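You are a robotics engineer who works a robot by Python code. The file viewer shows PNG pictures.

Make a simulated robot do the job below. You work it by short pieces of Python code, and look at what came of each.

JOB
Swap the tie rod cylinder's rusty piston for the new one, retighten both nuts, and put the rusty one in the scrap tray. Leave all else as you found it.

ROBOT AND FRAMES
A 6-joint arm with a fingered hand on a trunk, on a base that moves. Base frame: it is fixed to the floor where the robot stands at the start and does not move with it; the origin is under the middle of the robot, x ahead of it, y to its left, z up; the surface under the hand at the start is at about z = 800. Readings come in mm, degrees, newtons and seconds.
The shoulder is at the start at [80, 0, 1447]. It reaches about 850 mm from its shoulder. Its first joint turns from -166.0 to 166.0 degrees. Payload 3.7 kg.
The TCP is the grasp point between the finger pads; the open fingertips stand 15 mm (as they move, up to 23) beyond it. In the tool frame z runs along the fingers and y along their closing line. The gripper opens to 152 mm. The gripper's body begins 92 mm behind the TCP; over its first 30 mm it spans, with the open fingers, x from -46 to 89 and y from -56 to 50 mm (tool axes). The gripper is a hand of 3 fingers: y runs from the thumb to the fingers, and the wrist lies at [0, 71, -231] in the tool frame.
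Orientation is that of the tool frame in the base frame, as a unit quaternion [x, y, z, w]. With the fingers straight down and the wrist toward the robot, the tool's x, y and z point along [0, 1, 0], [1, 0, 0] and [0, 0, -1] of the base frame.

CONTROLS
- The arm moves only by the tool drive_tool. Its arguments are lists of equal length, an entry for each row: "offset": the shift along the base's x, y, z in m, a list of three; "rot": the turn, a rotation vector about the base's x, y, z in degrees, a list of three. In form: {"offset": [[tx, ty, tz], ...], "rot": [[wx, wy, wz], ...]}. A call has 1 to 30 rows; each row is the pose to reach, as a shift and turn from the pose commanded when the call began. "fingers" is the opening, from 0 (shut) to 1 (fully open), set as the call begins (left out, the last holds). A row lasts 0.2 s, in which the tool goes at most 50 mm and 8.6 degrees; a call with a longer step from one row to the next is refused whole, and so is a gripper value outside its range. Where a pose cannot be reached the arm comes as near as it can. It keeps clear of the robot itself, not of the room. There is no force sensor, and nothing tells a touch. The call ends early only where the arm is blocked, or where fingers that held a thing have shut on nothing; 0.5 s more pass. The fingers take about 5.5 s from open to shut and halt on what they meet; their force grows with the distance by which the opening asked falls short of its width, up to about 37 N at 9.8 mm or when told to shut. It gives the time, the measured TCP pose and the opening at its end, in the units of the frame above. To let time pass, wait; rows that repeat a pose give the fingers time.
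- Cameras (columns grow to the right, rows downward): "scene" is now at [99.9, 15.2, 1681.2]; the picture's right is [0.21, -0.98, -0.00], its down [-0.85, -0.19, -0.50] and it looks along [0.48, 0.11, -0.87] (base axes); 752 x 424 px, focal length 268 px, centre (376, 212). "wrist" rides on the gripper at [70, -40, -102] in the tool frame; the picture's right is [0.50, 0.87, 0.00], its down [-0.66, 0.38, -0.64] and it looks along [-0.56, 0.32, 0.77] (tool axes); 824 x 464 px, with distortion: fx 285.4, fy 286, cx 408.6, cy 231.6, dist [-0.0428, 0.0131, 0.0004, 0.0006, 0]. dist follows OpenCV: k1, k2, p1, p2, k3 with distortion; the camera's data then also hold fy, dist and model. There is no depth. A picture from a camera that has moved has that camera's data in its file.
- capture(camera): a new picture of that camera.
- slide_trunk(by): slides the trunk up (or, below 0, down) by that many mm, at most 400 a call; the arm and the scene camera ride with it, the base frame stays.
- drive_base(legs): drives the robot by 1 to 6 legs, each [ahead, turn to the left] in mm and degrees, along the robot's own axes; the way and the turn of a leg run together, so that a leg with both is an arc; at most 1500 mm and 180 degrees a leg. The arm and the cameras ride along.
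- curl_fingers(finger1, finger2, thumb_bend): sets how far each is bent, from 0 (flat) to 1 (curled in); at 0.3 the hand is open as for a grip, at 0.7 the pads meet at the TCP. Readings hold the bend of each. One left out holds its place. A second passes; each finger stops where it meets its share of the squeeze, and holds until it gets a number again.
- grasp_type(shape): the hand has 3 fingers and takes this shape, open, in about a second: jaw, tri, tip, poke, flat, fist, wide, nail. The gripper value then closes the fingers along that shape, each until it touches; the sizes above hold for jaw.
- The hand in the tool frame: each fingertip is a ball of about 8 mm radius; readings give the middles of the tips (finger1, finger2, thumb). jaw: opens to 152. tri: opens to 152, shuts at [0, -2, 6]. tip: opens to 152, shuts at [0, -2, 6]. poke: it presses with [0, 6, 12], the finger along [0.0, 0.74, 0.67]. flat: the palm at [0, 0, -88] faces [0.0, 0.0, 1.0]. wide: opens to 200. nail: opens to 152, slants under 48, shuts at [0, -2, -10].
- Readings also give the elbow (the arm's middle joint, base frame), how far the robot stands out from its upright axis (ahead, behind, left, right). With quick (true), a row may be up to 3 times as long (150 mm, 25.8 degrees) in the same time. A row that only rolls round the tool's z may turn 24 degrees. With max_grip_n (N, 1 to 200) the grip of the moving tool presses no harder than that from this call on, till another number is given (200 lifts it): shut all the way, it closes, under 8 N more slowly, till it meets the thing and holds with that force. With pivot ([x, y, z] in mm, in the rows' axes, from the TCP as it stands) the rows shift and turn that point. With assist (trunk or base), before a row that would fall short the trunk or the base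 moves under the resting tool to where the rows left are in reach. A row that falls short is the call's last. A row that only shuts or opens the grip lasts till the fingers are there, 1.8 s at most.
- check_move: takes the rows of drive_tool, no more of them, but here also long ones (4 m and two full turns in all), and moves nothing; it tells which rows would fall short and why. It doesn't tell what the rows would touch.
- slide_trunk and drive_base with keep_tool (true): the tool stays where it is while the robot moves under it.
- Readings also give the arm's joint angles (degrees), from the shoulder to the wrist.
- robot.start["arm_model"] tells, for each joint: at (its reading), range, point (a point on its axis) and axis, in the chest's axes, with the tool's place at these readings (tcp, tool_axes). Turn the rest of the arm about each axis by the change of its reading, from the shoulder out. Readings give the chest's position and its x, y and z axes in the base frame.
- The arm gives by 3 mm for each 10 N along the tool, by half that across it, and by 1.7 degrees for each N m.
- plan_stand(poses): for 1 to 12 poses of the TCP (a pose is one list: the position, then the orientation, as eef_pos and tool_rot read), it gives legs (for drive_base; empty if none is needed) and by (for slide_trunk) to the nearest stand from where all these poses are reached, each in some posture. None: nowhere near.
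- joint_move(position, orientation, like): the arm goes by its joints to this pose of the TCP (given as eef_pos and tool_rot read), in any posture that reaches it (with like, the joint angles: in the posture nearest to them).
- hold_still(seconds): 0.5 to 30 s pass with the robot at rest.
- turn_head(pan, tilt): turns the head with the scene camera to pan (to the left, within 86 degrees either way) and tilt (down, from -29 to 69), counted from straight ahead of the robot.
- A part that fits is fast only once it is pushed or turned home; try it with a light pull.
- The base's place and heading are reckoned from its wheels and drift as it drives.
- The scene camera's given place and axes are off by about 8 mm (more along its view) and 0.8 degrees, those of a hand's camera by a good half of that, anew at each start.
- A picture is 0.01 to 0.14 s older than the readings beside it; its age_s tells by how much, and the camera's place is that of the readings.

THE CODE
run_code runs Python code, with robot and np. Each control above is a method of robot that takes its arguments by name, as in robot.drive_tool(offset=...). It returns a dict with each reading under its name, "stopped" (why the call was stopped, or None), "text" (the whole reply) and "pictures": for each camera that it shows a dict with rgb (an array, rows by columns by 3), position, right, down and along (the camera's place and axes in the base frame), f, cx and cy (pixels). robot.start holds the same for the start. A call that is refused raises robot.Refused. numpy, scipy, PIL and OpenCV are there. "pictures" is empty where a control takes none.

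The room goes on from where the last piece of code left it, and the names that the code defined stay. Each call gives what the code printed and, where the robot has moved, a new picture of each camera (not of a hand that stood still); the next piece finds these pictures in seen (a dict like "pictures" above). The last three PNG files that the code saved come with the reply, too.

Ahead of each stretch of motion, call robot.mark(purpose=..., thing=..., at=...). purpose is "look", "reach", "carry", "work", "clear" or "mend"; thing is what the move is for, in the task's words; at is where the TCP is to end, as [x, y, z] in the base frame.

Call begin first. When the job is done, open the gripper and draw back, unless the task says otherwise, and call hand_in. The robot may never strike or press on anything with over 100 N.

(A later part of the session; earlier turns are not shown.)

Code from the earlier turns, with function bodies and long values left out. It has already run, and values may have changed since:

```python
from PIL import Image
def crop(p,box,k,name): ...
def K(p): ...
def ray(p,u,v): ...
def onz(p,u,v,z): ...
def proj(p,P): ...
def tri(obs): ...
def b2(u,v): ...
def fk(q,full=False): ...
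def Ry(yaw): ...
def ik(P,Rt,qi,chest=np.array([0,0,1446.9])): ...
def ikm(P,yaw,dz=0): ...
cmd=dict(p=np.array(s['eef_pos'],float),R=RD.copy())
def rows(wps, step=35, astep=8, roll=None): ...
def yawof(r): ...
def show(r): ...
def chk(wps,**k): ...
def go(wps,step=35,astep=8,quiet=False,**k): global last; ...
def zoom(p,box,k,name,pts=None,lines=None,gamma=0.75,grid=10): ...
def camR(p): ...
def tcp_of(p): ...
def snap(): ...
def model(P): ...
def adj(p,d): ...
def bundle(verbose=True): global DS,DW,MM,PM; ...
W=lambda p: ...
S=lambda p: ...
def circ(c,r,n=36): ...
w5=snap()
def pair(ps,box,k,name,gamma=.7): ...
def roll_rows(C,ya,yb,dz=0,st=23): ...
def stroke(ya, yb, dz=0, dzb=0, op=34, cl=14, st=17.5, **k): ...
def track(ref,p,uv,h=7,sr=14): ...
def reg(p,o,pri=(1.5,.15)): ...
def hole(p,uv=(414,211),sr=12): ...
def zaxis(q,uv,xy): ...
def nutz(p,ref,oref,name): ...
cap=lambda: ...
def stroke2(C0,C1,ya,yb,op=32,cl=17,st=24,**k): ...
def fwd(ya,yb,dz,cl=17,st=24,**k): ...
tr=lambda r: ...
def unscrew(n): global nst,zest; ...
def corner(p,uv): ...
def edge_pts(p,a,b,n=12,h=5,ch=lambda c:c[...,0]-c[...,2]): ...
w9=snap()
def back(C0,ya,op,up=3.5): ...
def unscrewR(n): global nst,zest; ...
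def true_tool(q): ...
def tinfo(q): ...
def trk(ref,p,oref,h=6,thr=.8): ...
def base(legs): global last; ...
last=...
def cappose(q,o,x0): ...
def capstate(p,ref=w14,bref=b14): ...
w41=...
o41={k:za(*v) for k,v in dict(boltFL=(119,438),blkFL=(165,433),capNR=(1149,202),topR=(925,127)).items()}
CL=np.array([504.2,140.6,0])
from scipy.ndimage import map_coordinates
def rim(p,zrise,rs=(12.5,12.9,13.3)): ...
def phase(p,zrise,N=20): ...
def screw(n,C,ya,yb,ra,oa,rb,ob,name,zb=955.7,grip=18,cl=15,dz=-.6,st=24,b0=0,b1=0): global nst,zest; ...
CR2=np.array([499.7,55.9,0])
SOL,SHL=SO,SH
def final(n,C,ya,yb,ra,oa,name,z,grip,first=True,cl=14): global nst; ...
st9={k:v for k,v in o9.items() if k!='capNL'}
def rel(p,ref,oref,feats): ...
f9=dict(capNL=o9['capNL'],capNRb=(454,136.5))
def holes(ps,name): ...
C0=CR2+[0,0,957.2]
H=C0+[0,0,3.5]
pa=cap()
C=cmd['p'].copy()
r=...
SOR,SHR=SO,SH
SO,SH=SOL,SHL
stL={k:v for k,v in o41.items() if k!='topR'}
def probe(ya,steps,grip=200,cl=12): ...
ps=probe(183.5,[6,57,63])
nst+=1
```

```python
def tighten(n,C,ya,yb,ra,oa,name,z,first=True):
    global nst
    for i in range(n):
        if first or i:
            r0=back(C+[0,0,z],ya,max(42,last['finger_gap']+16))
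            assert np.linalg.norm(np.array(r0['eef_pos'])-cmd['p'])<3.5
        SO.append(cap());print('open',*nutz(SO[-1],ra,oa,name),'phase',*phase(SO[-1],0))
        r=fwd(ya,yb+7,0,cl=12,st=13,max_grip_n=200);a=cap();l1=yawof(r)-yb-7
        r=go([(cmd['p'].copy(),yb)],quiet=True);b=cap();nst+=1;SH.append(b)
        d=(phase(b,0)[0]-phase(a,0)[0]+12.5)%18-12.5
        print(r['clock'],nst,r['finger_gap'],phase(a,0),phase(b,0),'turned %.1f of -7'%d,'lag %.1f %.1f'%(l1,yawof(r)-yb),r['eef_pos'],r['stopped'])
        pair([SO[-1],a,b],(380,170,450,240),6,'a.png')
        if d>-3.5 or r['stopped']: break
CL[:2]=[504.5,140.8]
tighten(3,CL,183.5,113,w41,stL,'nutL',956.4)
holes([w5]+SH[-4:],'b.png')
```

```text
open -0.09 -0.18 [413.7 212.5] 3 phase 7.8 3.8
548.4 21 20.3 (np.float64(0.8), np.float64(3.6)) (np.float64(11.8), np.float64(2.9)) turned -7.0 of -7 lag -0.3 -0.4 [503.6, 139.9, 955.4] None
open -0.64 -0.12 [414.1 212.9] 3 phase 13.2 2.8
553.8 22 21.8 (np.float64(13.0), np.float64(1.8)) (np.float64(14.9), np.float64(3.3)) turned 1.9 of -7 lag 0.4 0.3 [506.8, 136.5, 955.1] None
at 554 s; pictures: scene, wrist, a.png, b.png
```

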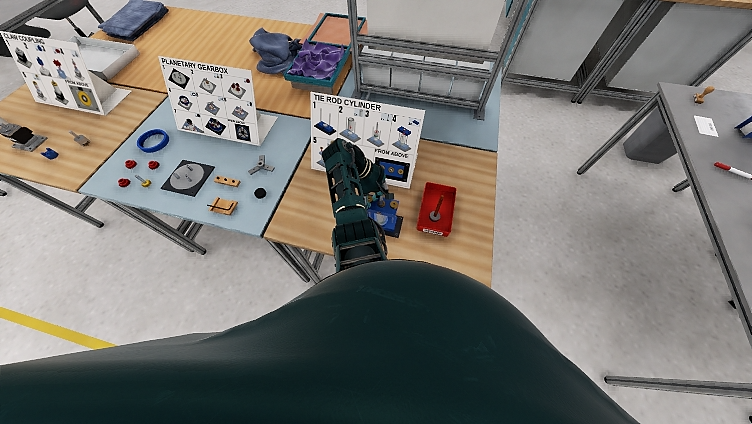

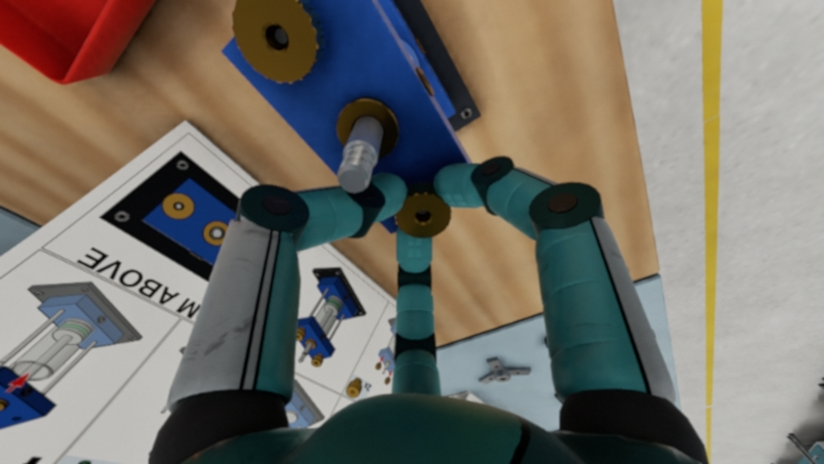

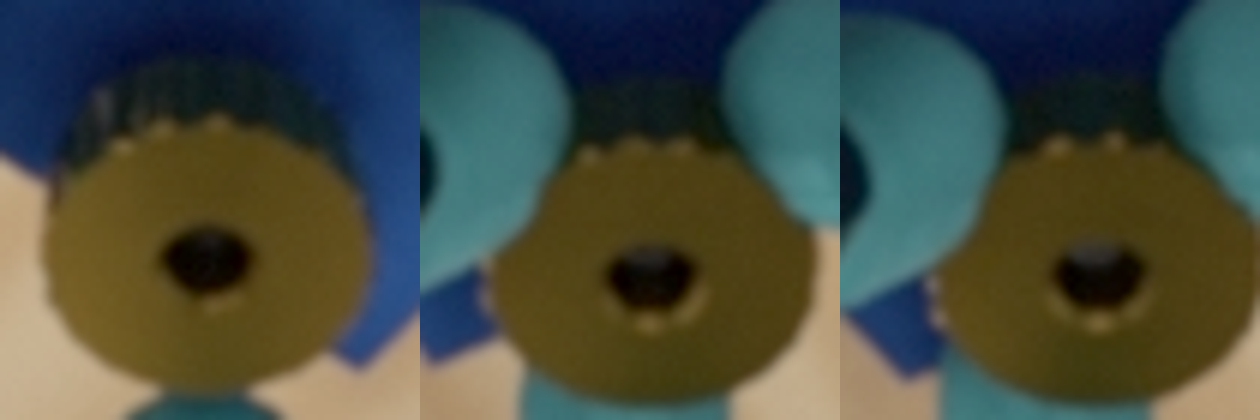

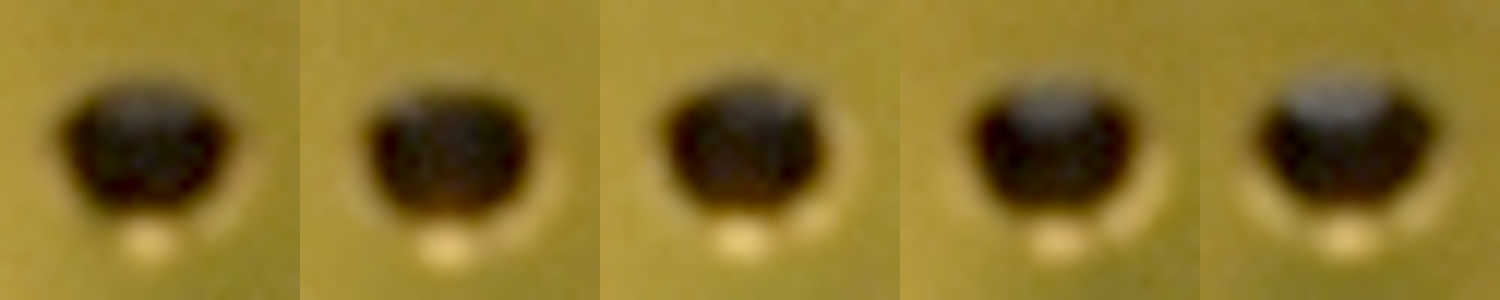

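```python
robot.mark(purpose='clear',thing='left nut',at=[504.5,140.8,1000])
C=cmd['p'].copy()
r=go([(C,cmd['R']),(C+[0,0,6],118),(CL+[0,0,987],120)],fingers=42/152,step=14);wL=snap();print(tr(r))
assert np.linalg.norm(np.array(r['eef_pos'])-cmd['p'])<3.5
robot.mark(purpose='reach',thing='right nut',at=[499.9,56,957])
r=go([(CL+[0,0,1003],120),([503.5,126,1013],120),([500.5,70,1013],118),(CR2+[0,0,1000],118),(CR2+[0,0,966],121,17),(CR2+[0,0,957.0],123.5,5)],step=26)
assert np.linalg.norm(np.array(r['eef_pos'])-cmd['p'])<3.5
SO,SH=SOR,SHR;SO.append(cap());print(*nutz(SO[-1],w9,st9,'nutR'),rel(SO[-1],w9,st9,f9),phase(SO[-1],0))
robot.mark(purpose='work',thing='right nut',at=[499.9,56,957])
ps=probe(123.5,[7,14,21])
pair([SO[-1]]+ps,(380,170,450,240),4,'a.png')
```

```text
t 556.5 pos [505.4, 140.6, 987.0] yaw 119.7 tilt [-0.1 -0.6] gap 43.1 bend [0.59, 0.59, 0.59] stop None
settled [505.29 141.27 987.48] yaw 119.7 tilt [-0.07 -0.39] cmd [504.5 140.8 987. ]
[29.2 28.9 30.1]
t 558.9 pos [501.1, 55.9, 957.0] yaw 123.4 tilt [ 0.1 -0.1] gap 43.1 bend [0.59, 0.59, 0.59] stop None
-0.94 -0.7 [414.  212.1] 4 [-2.1 -0.6 -1.1  0.2] (np.float64(11.6), np.float64(3.0))
grip 22.1 10.7 1.9 yaw 123.5
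7 22.1 2.9 2.1 lag -0.1 [501.6, 54.9, 955.7]
14 22.1 12.9 2.5 lag -0.0 [501.5, 54.9, 955.7]
21 22.1 5.7 3.1 lag 0.0 [501.4, 54.9, 955.7]
at 563 s; pictures: scene, wrist, a.png
```

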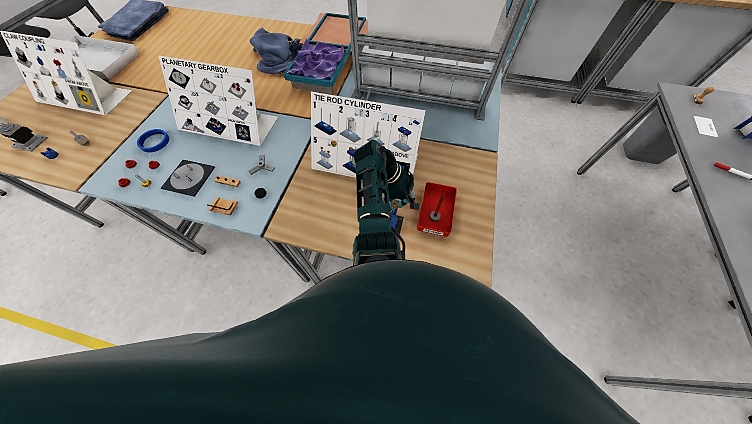

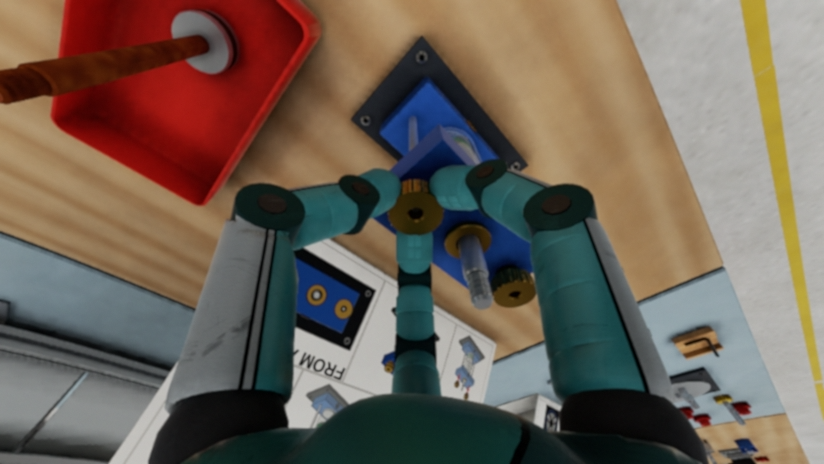

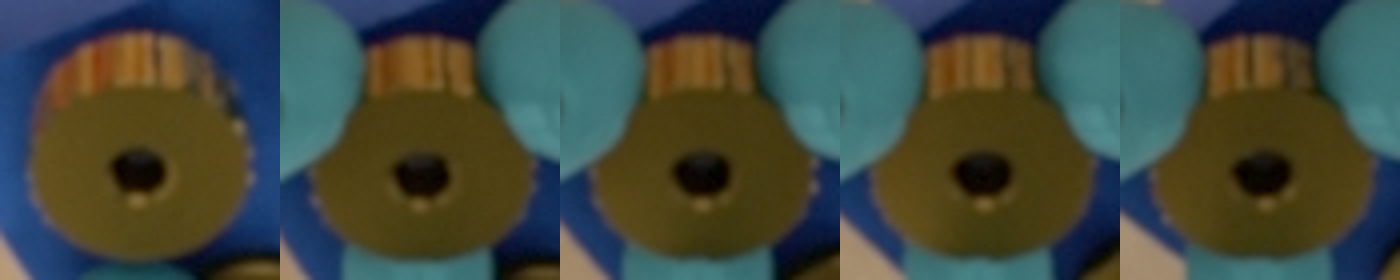

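```python
C=cmd['p'].copy()
r=go([(C,63)],astep=10);a=cap();l1=yawof(r)-63
r=go([(C,56)]);b=cap();SH.append(b)
d=(phase(b,0)[0]-phase(a,0)[0]+12.5)%18-12.5
print(phase(a,0),phase(b,0),'turned %.1f of -7'%d,'lag %.1f %.1f'%(l1,yawof(r)-56),hole(a),hole(b))
pair([a,b],(380,170,450,240),7,'a.png')
```

```text
t 563.8 pos [500.0, 56.1, 957.2] yaw 62.8 tilt [-0.2 -0.2] gap 22.1 bend [0.66, 0.65, 0.64] stop None
t 564.3 pos [500.0, 56.2, 957.2] yaw 56.0 tilt [-0.1 -0.2] gap 22.1 bend [0.66, 0.65, 0.64] stop None
(np.float64(1.9), np.float64(1.7)) (np.float64(7.1), np.float64(1.9)) turned 5.2 of -7 lag -0.2 0.0 [415.   212.86] [414.55 213.16]
at 564 s; pictures: scene, wrist, a.png
```

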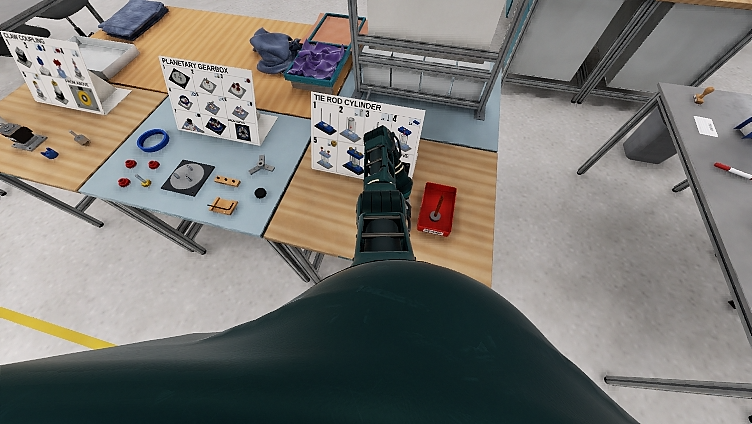

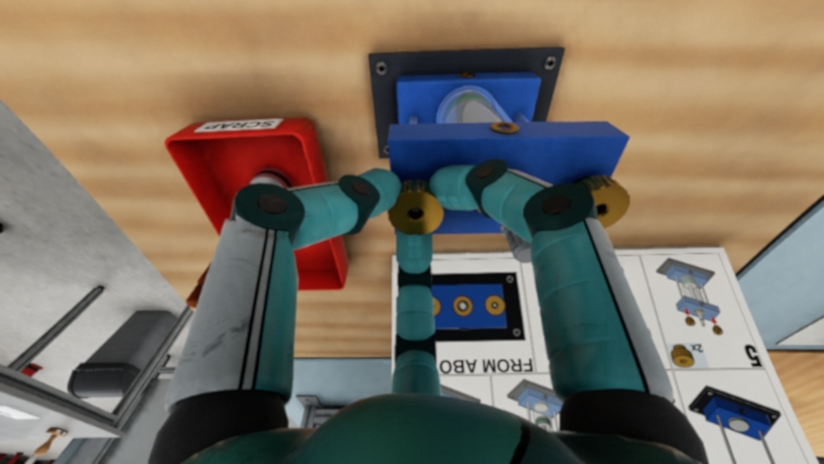

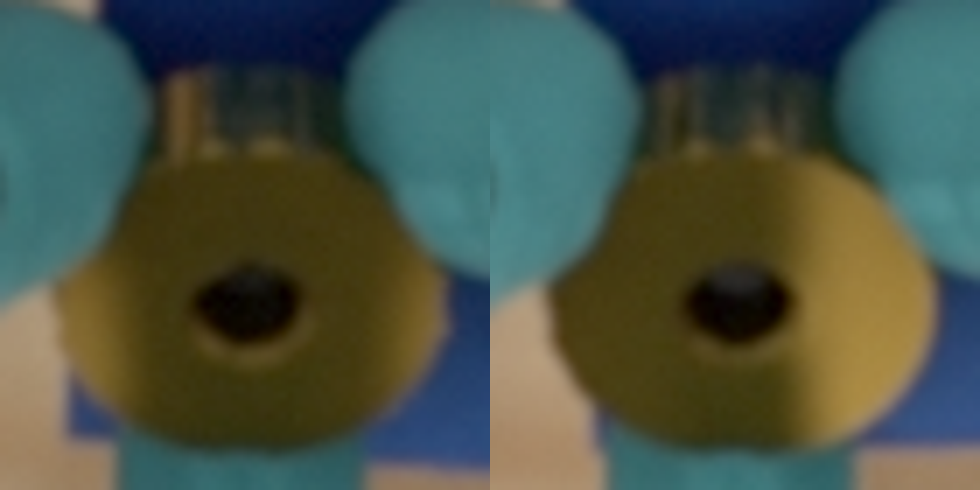

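```python
def tight1(C,ya,yb,ra,oa,name,z):
    r0=back(C+[0,0,z],ya,max(42,last['finger_gap']+16))
    assert np.linalg.norm(np.array(r0['eef_pos'])-cmd['p'])<3.5
    SO.append(cap());print('open',*nutz(SO[-1],ra,oa,name),'phase',*phase(SO[-1],0))
    r=fwd(ya,yb+7,0,cl=12,st=11,max_grip_n=200);a=cap();l1=yawof(r)-yb-7
    r=go([(cmd['p'].copy(),yb)],quiet=True);b=cap();SH.append(b)
    print(r['clock'],r['finger_gap'],*phase(a,0),*phase(b,0),'lag %.1f %.1f'%(l1,yawof(r)-yb),r['eef_pos'],hole(a),hole(b),r['stopped'])
    pair([SO[-1],a,b],(380,170,450,240),6,'a.png')
tight1(CR2,123.5,60.5,w9,st9,'nutR',956.6);print(rel(SO[-1],w9,st9,f9))
```

```text
open -0.44 -0.3 [413.2 213.4] 4 phase 17.4 2.9
571.2 18.7 6.5 1.7 14.0 0.3 lag 0.4 0.3 [499.5, 56.7, 955.8] [415.05 214.31] [414.91 214.27] None
[-1.5  0.3  0.6  1. ]
at 571 s; pictures: scene, wrist, a.png
```

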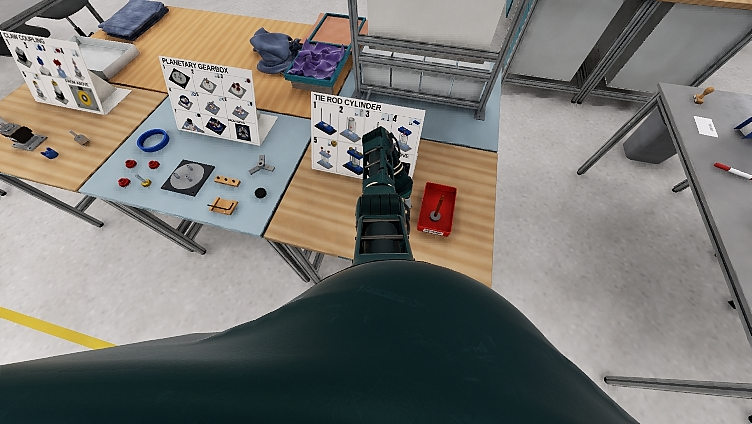

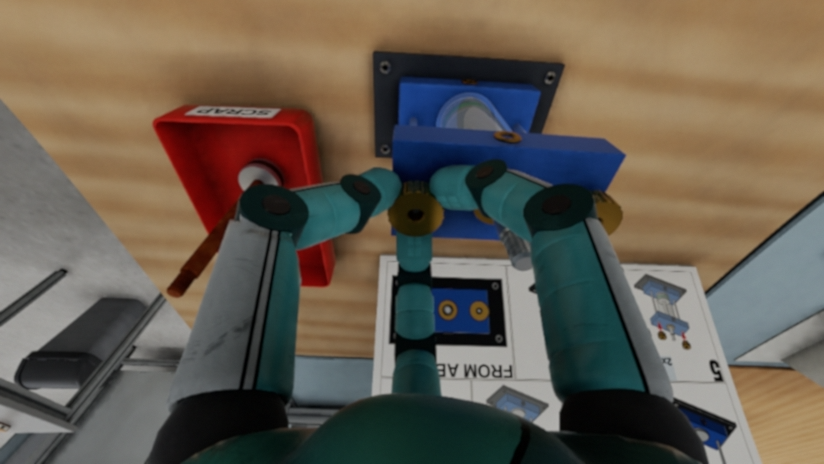

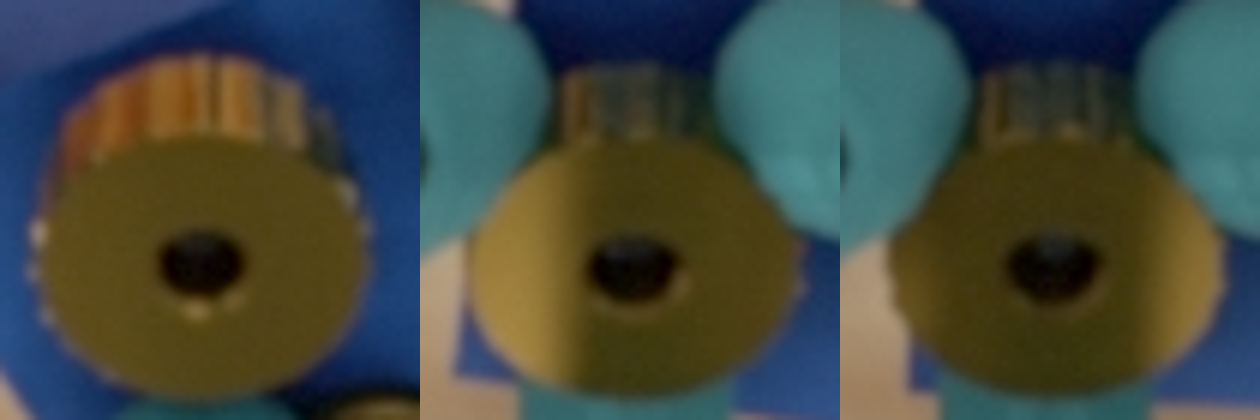

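```python
r0=back(CR2+[0,0,956.6],123.5,42)
assert np.linalg.norm(np.array(r0['eef_pos'])-cmd['p'])<3.5
SO.append(cap());print('open',*nutz(SO[-1],w9,st9,'nutR'),'phase',*phase(SO[-1],0),rel(SO[-1],w9,st9,f9))
ps=probe(123.5,[7,14,21]);print([hole(p) for p in ps])
pair([SO[-1]]+ps,(380,170,450,240),4,'a.png')
```

```text
open -0.61 -0.45 [414.  211.8] 4 phase 3.0 1.7 [-1.4  0.2 -0.4  1.2]
grip 24.4 4.3 1.2 yaw 123.1
7 23.9 4.0 1.5 lag 0.2 [499.5, 57.6, 955.8]
14 23.9 12.8 2.9 lag 0.5 [499.5, 57.6, 955.8]
21 23.9 6.0 2.6 lag 0.2 [499.5, 57.7, 955.9]
[array([414.29, 213.57]), array([414.34, 213.26]), array([414.27, 213.12]), array([414.54, 212.95])]
at 577 s; pictures: scene, wrist, a.png
```

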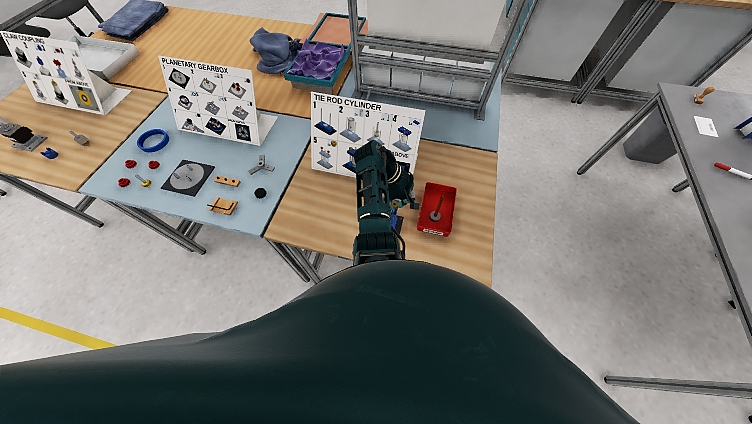

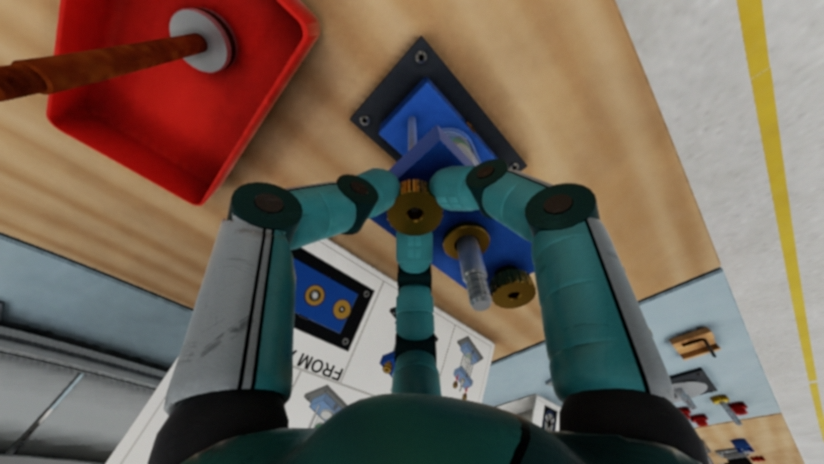

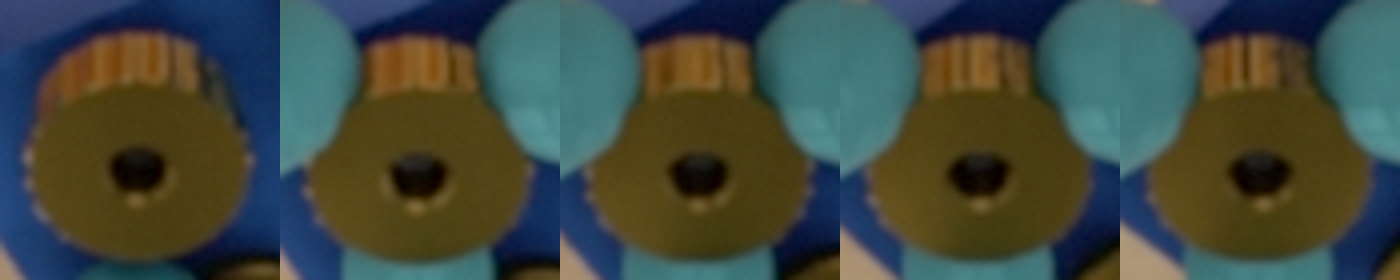

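```python
def unwrap(p,a0=-130,a1=130):
    q=W(p);c=onz(q,*hole(p),PM['zn']-.5);az=np.arctan2(-p['along'][1],-p['along'][0])
    a=az+np.radians(np.arange(-180,180,.25));rows_=[]
    for r_ in np.arange(11,14.5,.05):
        uv=proj(q,c+np.stack([r_*np.cos(a),r_*np.sin(a),0*a],1));rows_.append(np.stack([map_coordinates(p['rgb'][...,k].astype(float),uv[:,::-1].T,order=1) for k in range(3)],1))
    return (255*np.clip(np.array(rows_)/150,0,1)**.8).astype(np.uint8)
Image.fromarray(np.concatenate([unwrap(p) for p in ps])).save('a.png')
```

```text
at 577 s; pictures: a.png
```

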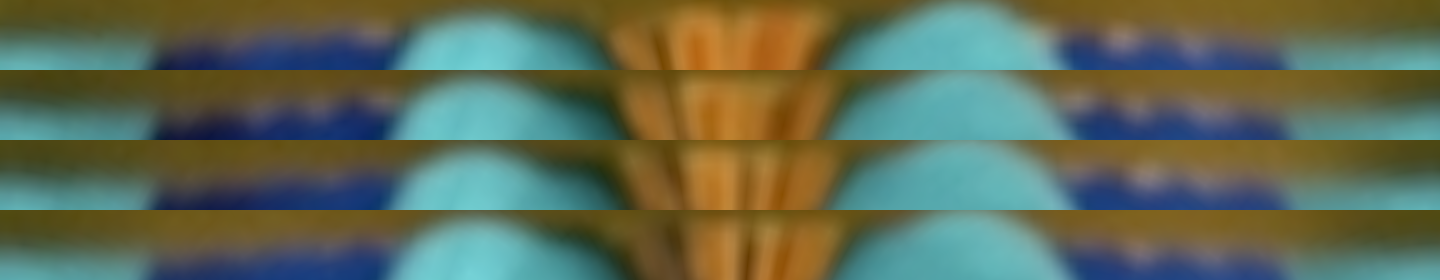

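```python
C=cmd['p'].copy();ps2=[ps[-1]]
for y in (95.5,88.5,81.5,74.5):
    r=go([(C,y)],quiet=True);ps2.append(cap());print(y,'lag %.1f'%(yawof(r)-y),r['eef_pos'],r['finger_gap'],hole(ps2[-1]),*phase(ps2[-1],0))
    if np.linalg.norm(hole(ps2[-1])-(414.5,213))>4:break
Image.fromarray(np.concatenate([unwrap(p) for p in ps2])).save('a.png')
```

```text
95.5 lag 0.6 [499.4, 57.8, 955.9] 23.9 [414.13 213.07] 17.0 2.4
88.5 lag 0.7 [499.4, 57.8, 955.9] 23.9 [414.15 213.09] 10.8 2.6
81.5 lag 0.7 [499.3, 57.9, 955.9] 23.9 [414.41 213.15] 4.3 2.3
74.5 lag 1.0 [499.0, 57.9, 955.9] 24.0 [414.64 213.9 ] 17.1 2.4
at 580 s; pictures: scene, wrist, a.png
```

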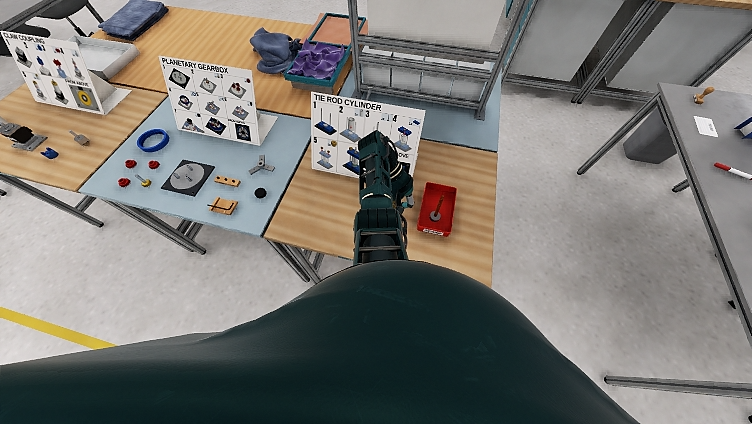

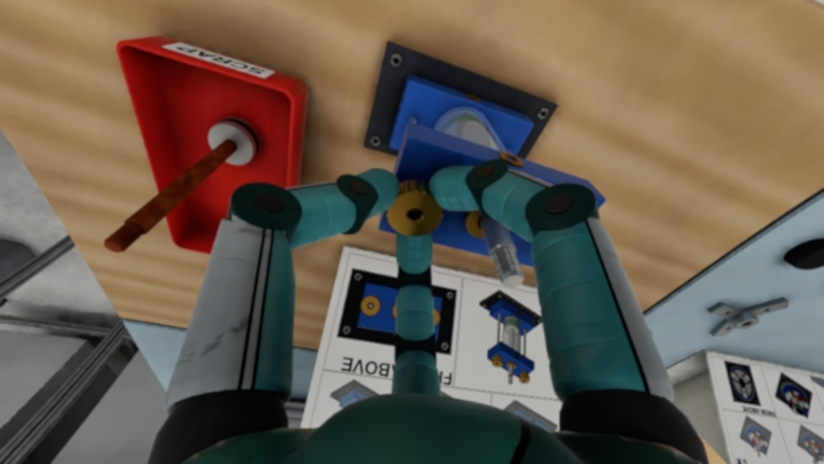

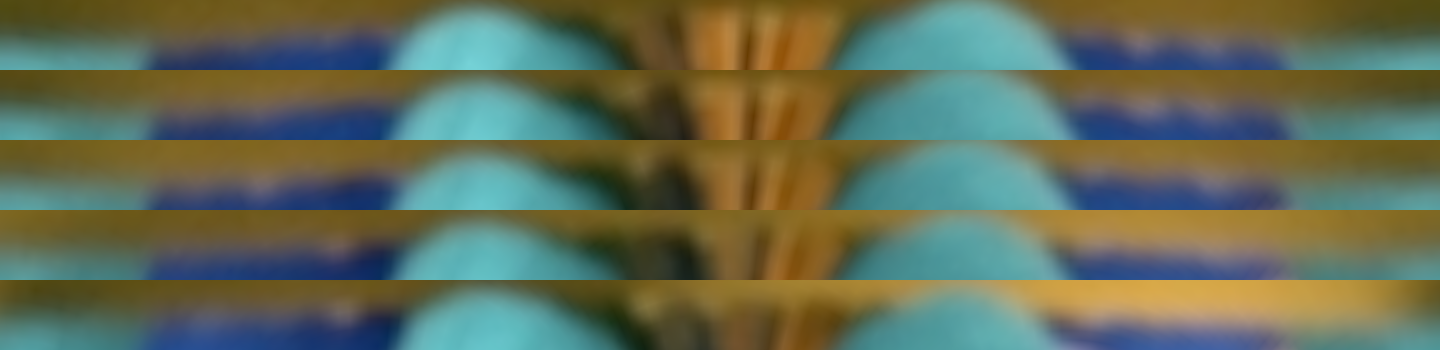

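```python
robot.mark(purpose='clear',thing='right nut',at=[499.9,56,1000])
C=cmd['p'].copy()
r=go([(C,cmd['R']),(C+[0,0,6],80),(CR2+[0,0,987],95)],fingers=42/152,step=16);wR=snap();print(tr(r))
assert np.linalg.norm(np.array(r['eef_pos'])-cmd['p'])<3.5
robot.mark(purpose='reach',thing='left nut',at=[504.4,140.8,956.2])
CL[:2]=[504.6,141.0]
r=go([(CR2+[0,0,1003],103),([500.5,70,1013],119),([503.5,126,1013],155),(CL+[0,0,1000],163),(CL+[0,0,966],179,17),(CL+[0,0,956.0],183.5,5)],step=26)
assert np.linalg.norm(np.array(r['eef_pos'])-cmd['p'])<3.5
SO,SH=SOL,SHL;SO.append(cap());print(*nutz(SO[-1],w41,stL,'nutL'),*phase(SO[-1],0))
robot.mark(purpose='work',thing='left nut',at=[504.4,140.8,956])
ps=probe(183.5,[8,16]);print([hole(p) for p in ps])
Image.fromarray(np.concatenate([unwrap(p) for p in ps])).save('a.png')
```

```text
t 582.2 pos [500.1, 55.7, 985.8] yaw 94.7 tilt [-0.2 -0.1] gap 42.2 bend [0.59, 0.59, 0.59] stop None
settled [500.33  56.27 987.14] yaw 94.7 tilt [-0.18 -0.18] cmd [499.9  56.  987. ]
[29.8 28.2 29. ]
t 585.2 pos [505.3, 141.0, 956.2] yaw 183.5 tilt [0.2 0.1] gap 42.0 bend [0.59, 0.59, 0.59] stop None
0.7 -0.13 [417.6 212.9] 3 14.3 4.2
grip 20.0 13.6 3.8 yaw 183.5
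8 20.8 13.7 3.7 lag 0.6 [505.7, 142.5, 953.9]
16 20.8 13.1 4.2 lag 0.6 [508.2, 140.7, 955.5]
[array([416.88, 214.36]), array([416.57, 214.61]), array([422.19, 215.35])]
at 588 s; pictures: scene, wrist, a.png
```

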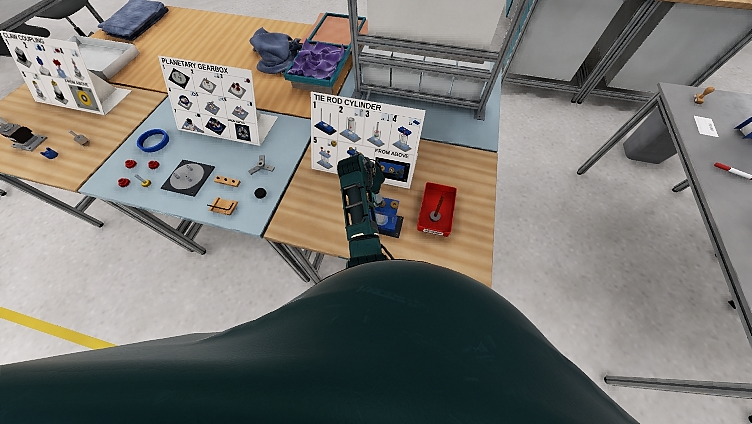

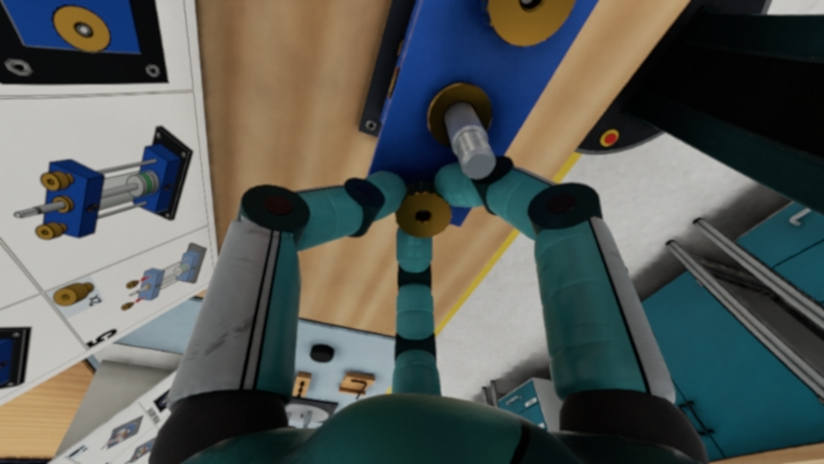

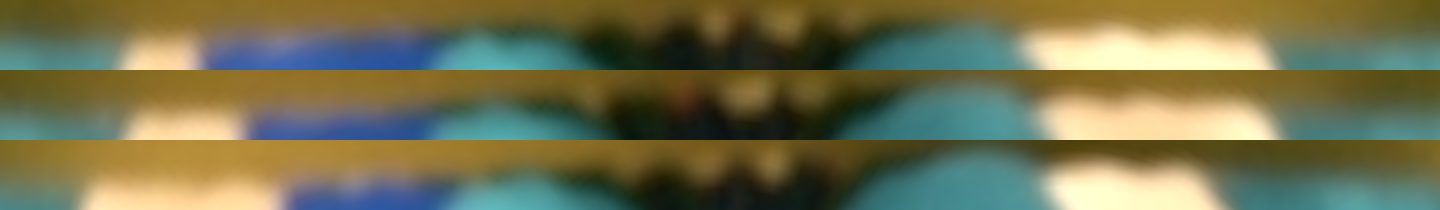

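```python
robot.mark(purpose='clear',thing='tie rod cylinder',at=[480,-30,1060])
C=cmd['p'].copy()
r=go([(C,cmd['R']),(C+[0,0,6],162),(CL+[0,0,987],122)],fingers=44/152,step=14,astep=8.2);wF=snap();print(tr(r))
za=zoom(W(wF),(240,0,490,215),5,'a.png',pts=list(MM.values()))
zb=zoom(W(wR),(340,20,570,290),4,'b.png',pts=list(MM.values()))
```

```text
t 591.0 pos [506.2, 140.3, 986.5] yaw 122.0 tilt [ 0.2 -0.4] gap 44.0 bend [0.58, 0.58, 0.58] stop None
settled [505.36 141.56 986.77] yaw 121.9 tilt [ 0.22 -0.39] cmd [504.6 141.  987. ]
[29.2 30.6 29.5]
at 591 s; pictures: scene, wrist, a.png, b.png
```

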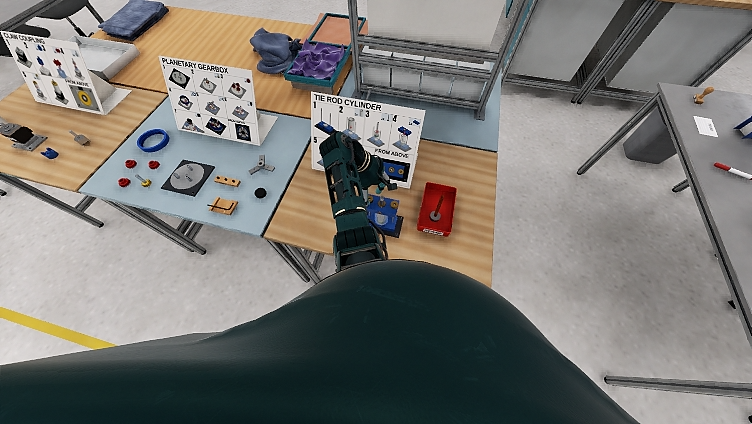

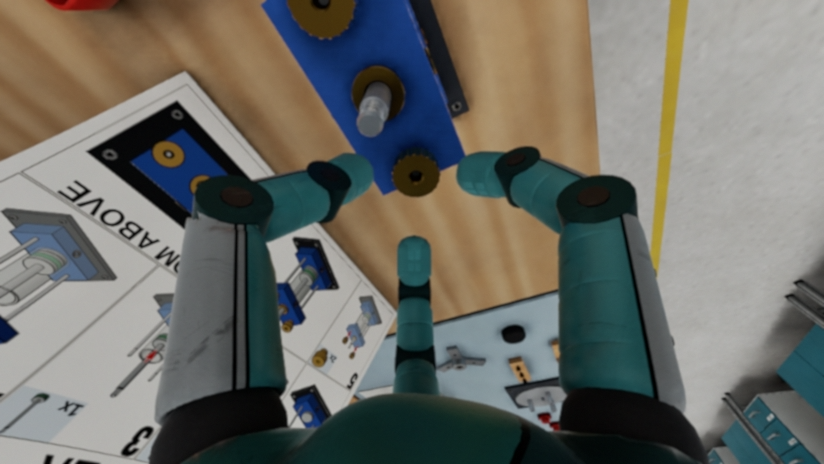

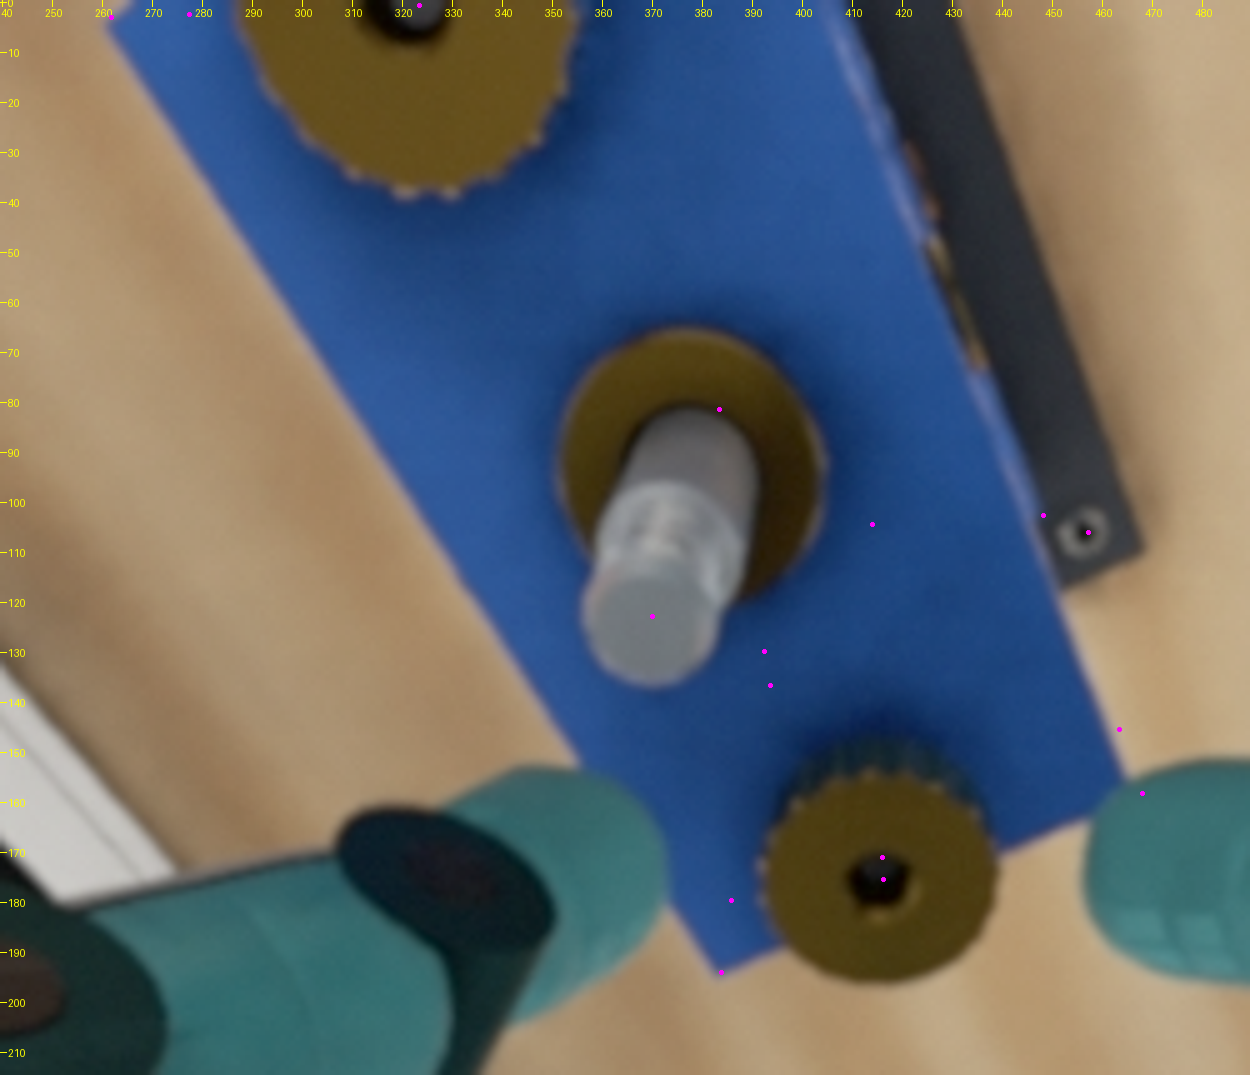

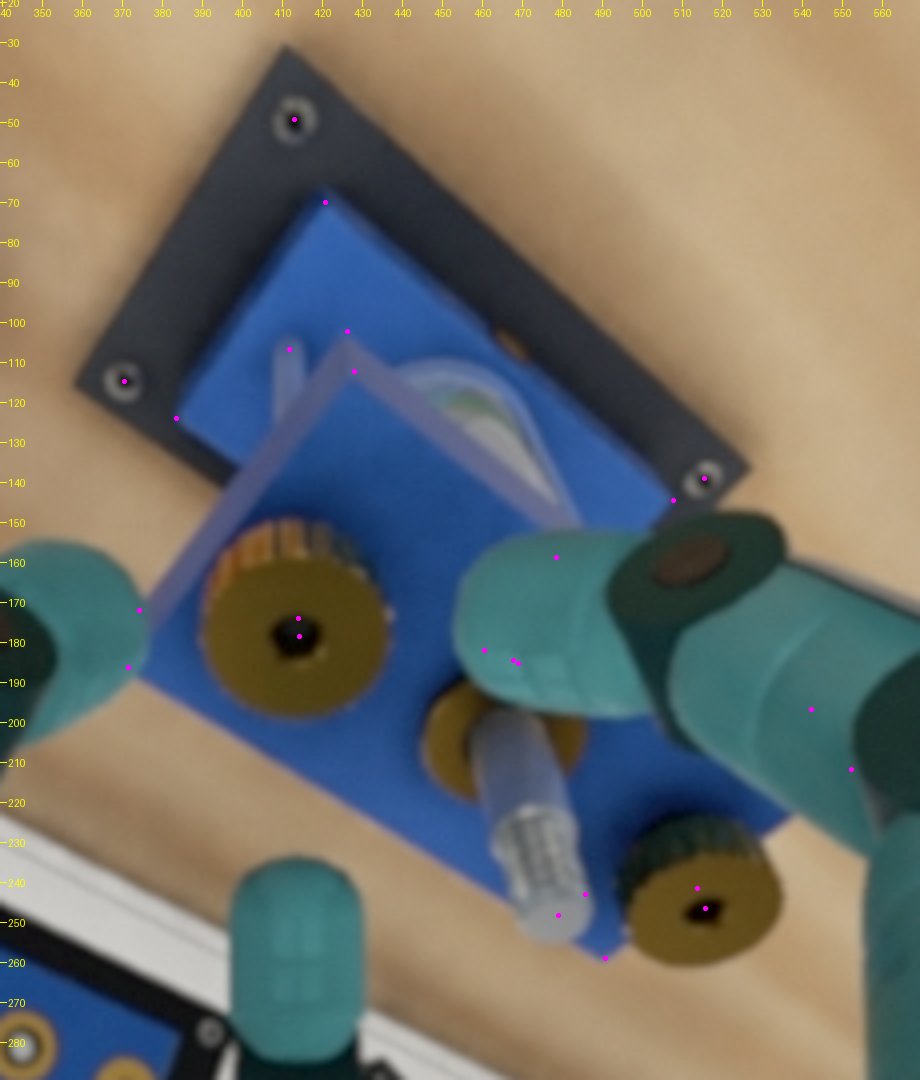

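```python
robot.mark(purpose='clear',thing='tie rod cylinder',at=[460,240,1080])
r=go([(CL+[0,0,1025],128),([460,240,1080],160)],fingers=0.6,step=30)
p=robot.capture(camera='scene')['pictures']['scene']
zoom(p,(300,150,510,290),6,'a.png')
```

```text
t 593.0 pos [459.8, 240.7, 1080.5] yaw 160.0 tilt [ 0.4 -0.3] gap 90.4 bend [0.46, 0.46, 0.46] stop None
at 593 s; pictures: scene, wrist, a.png
```

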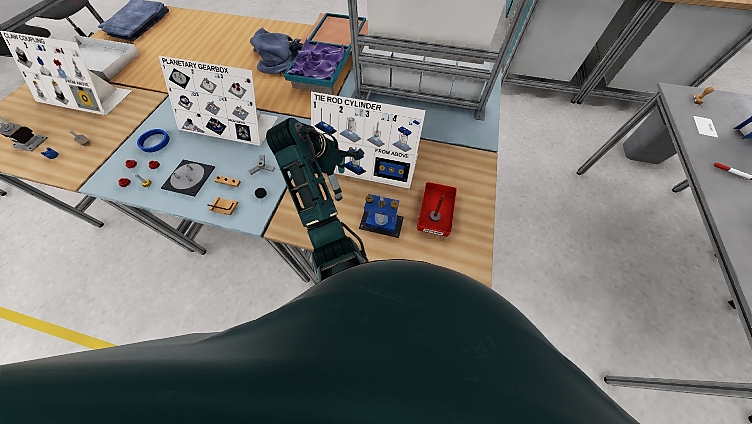

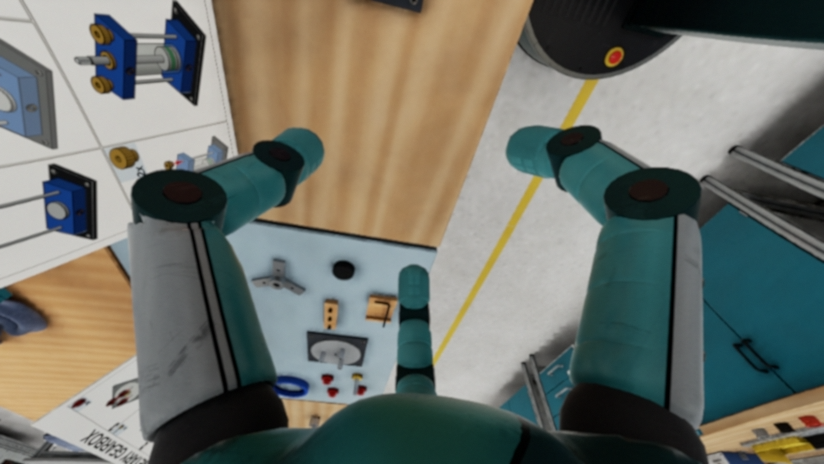

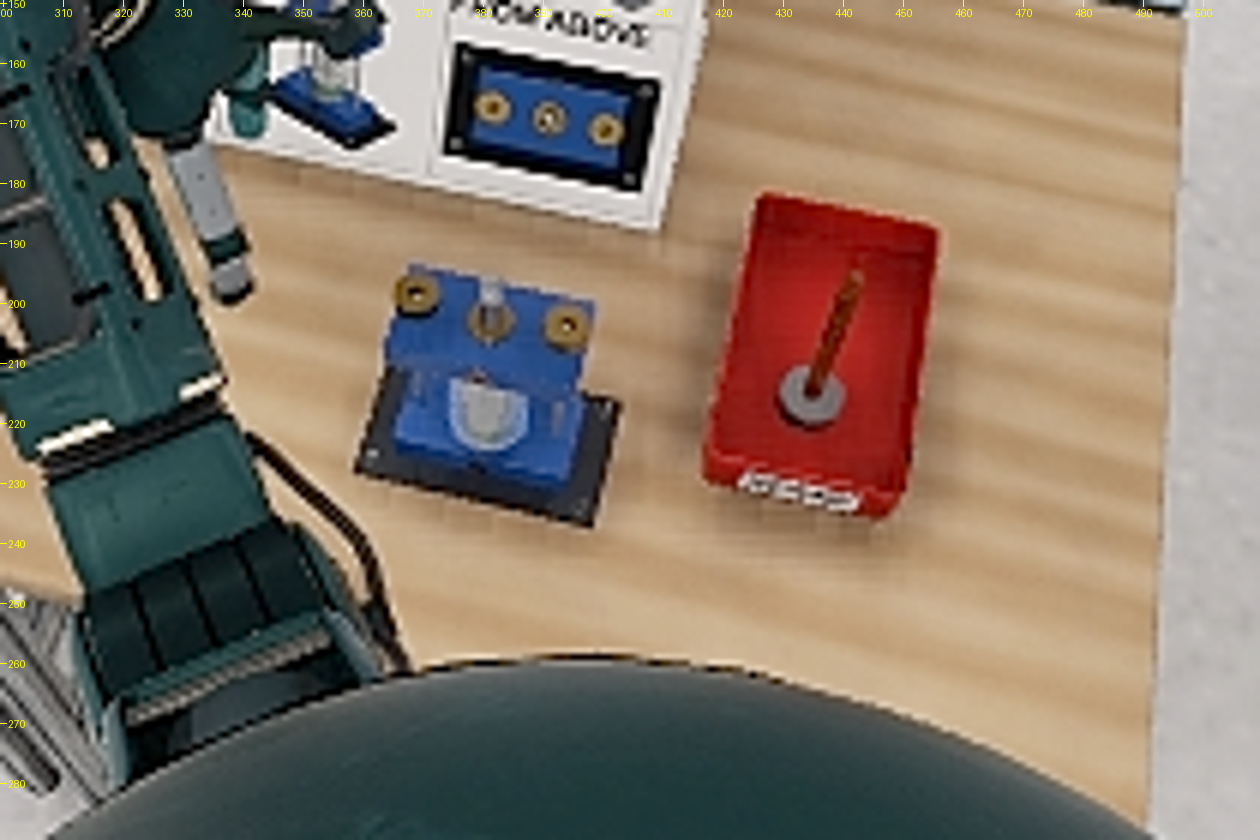

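Request:
hand_in()

```text
Handed in.
```

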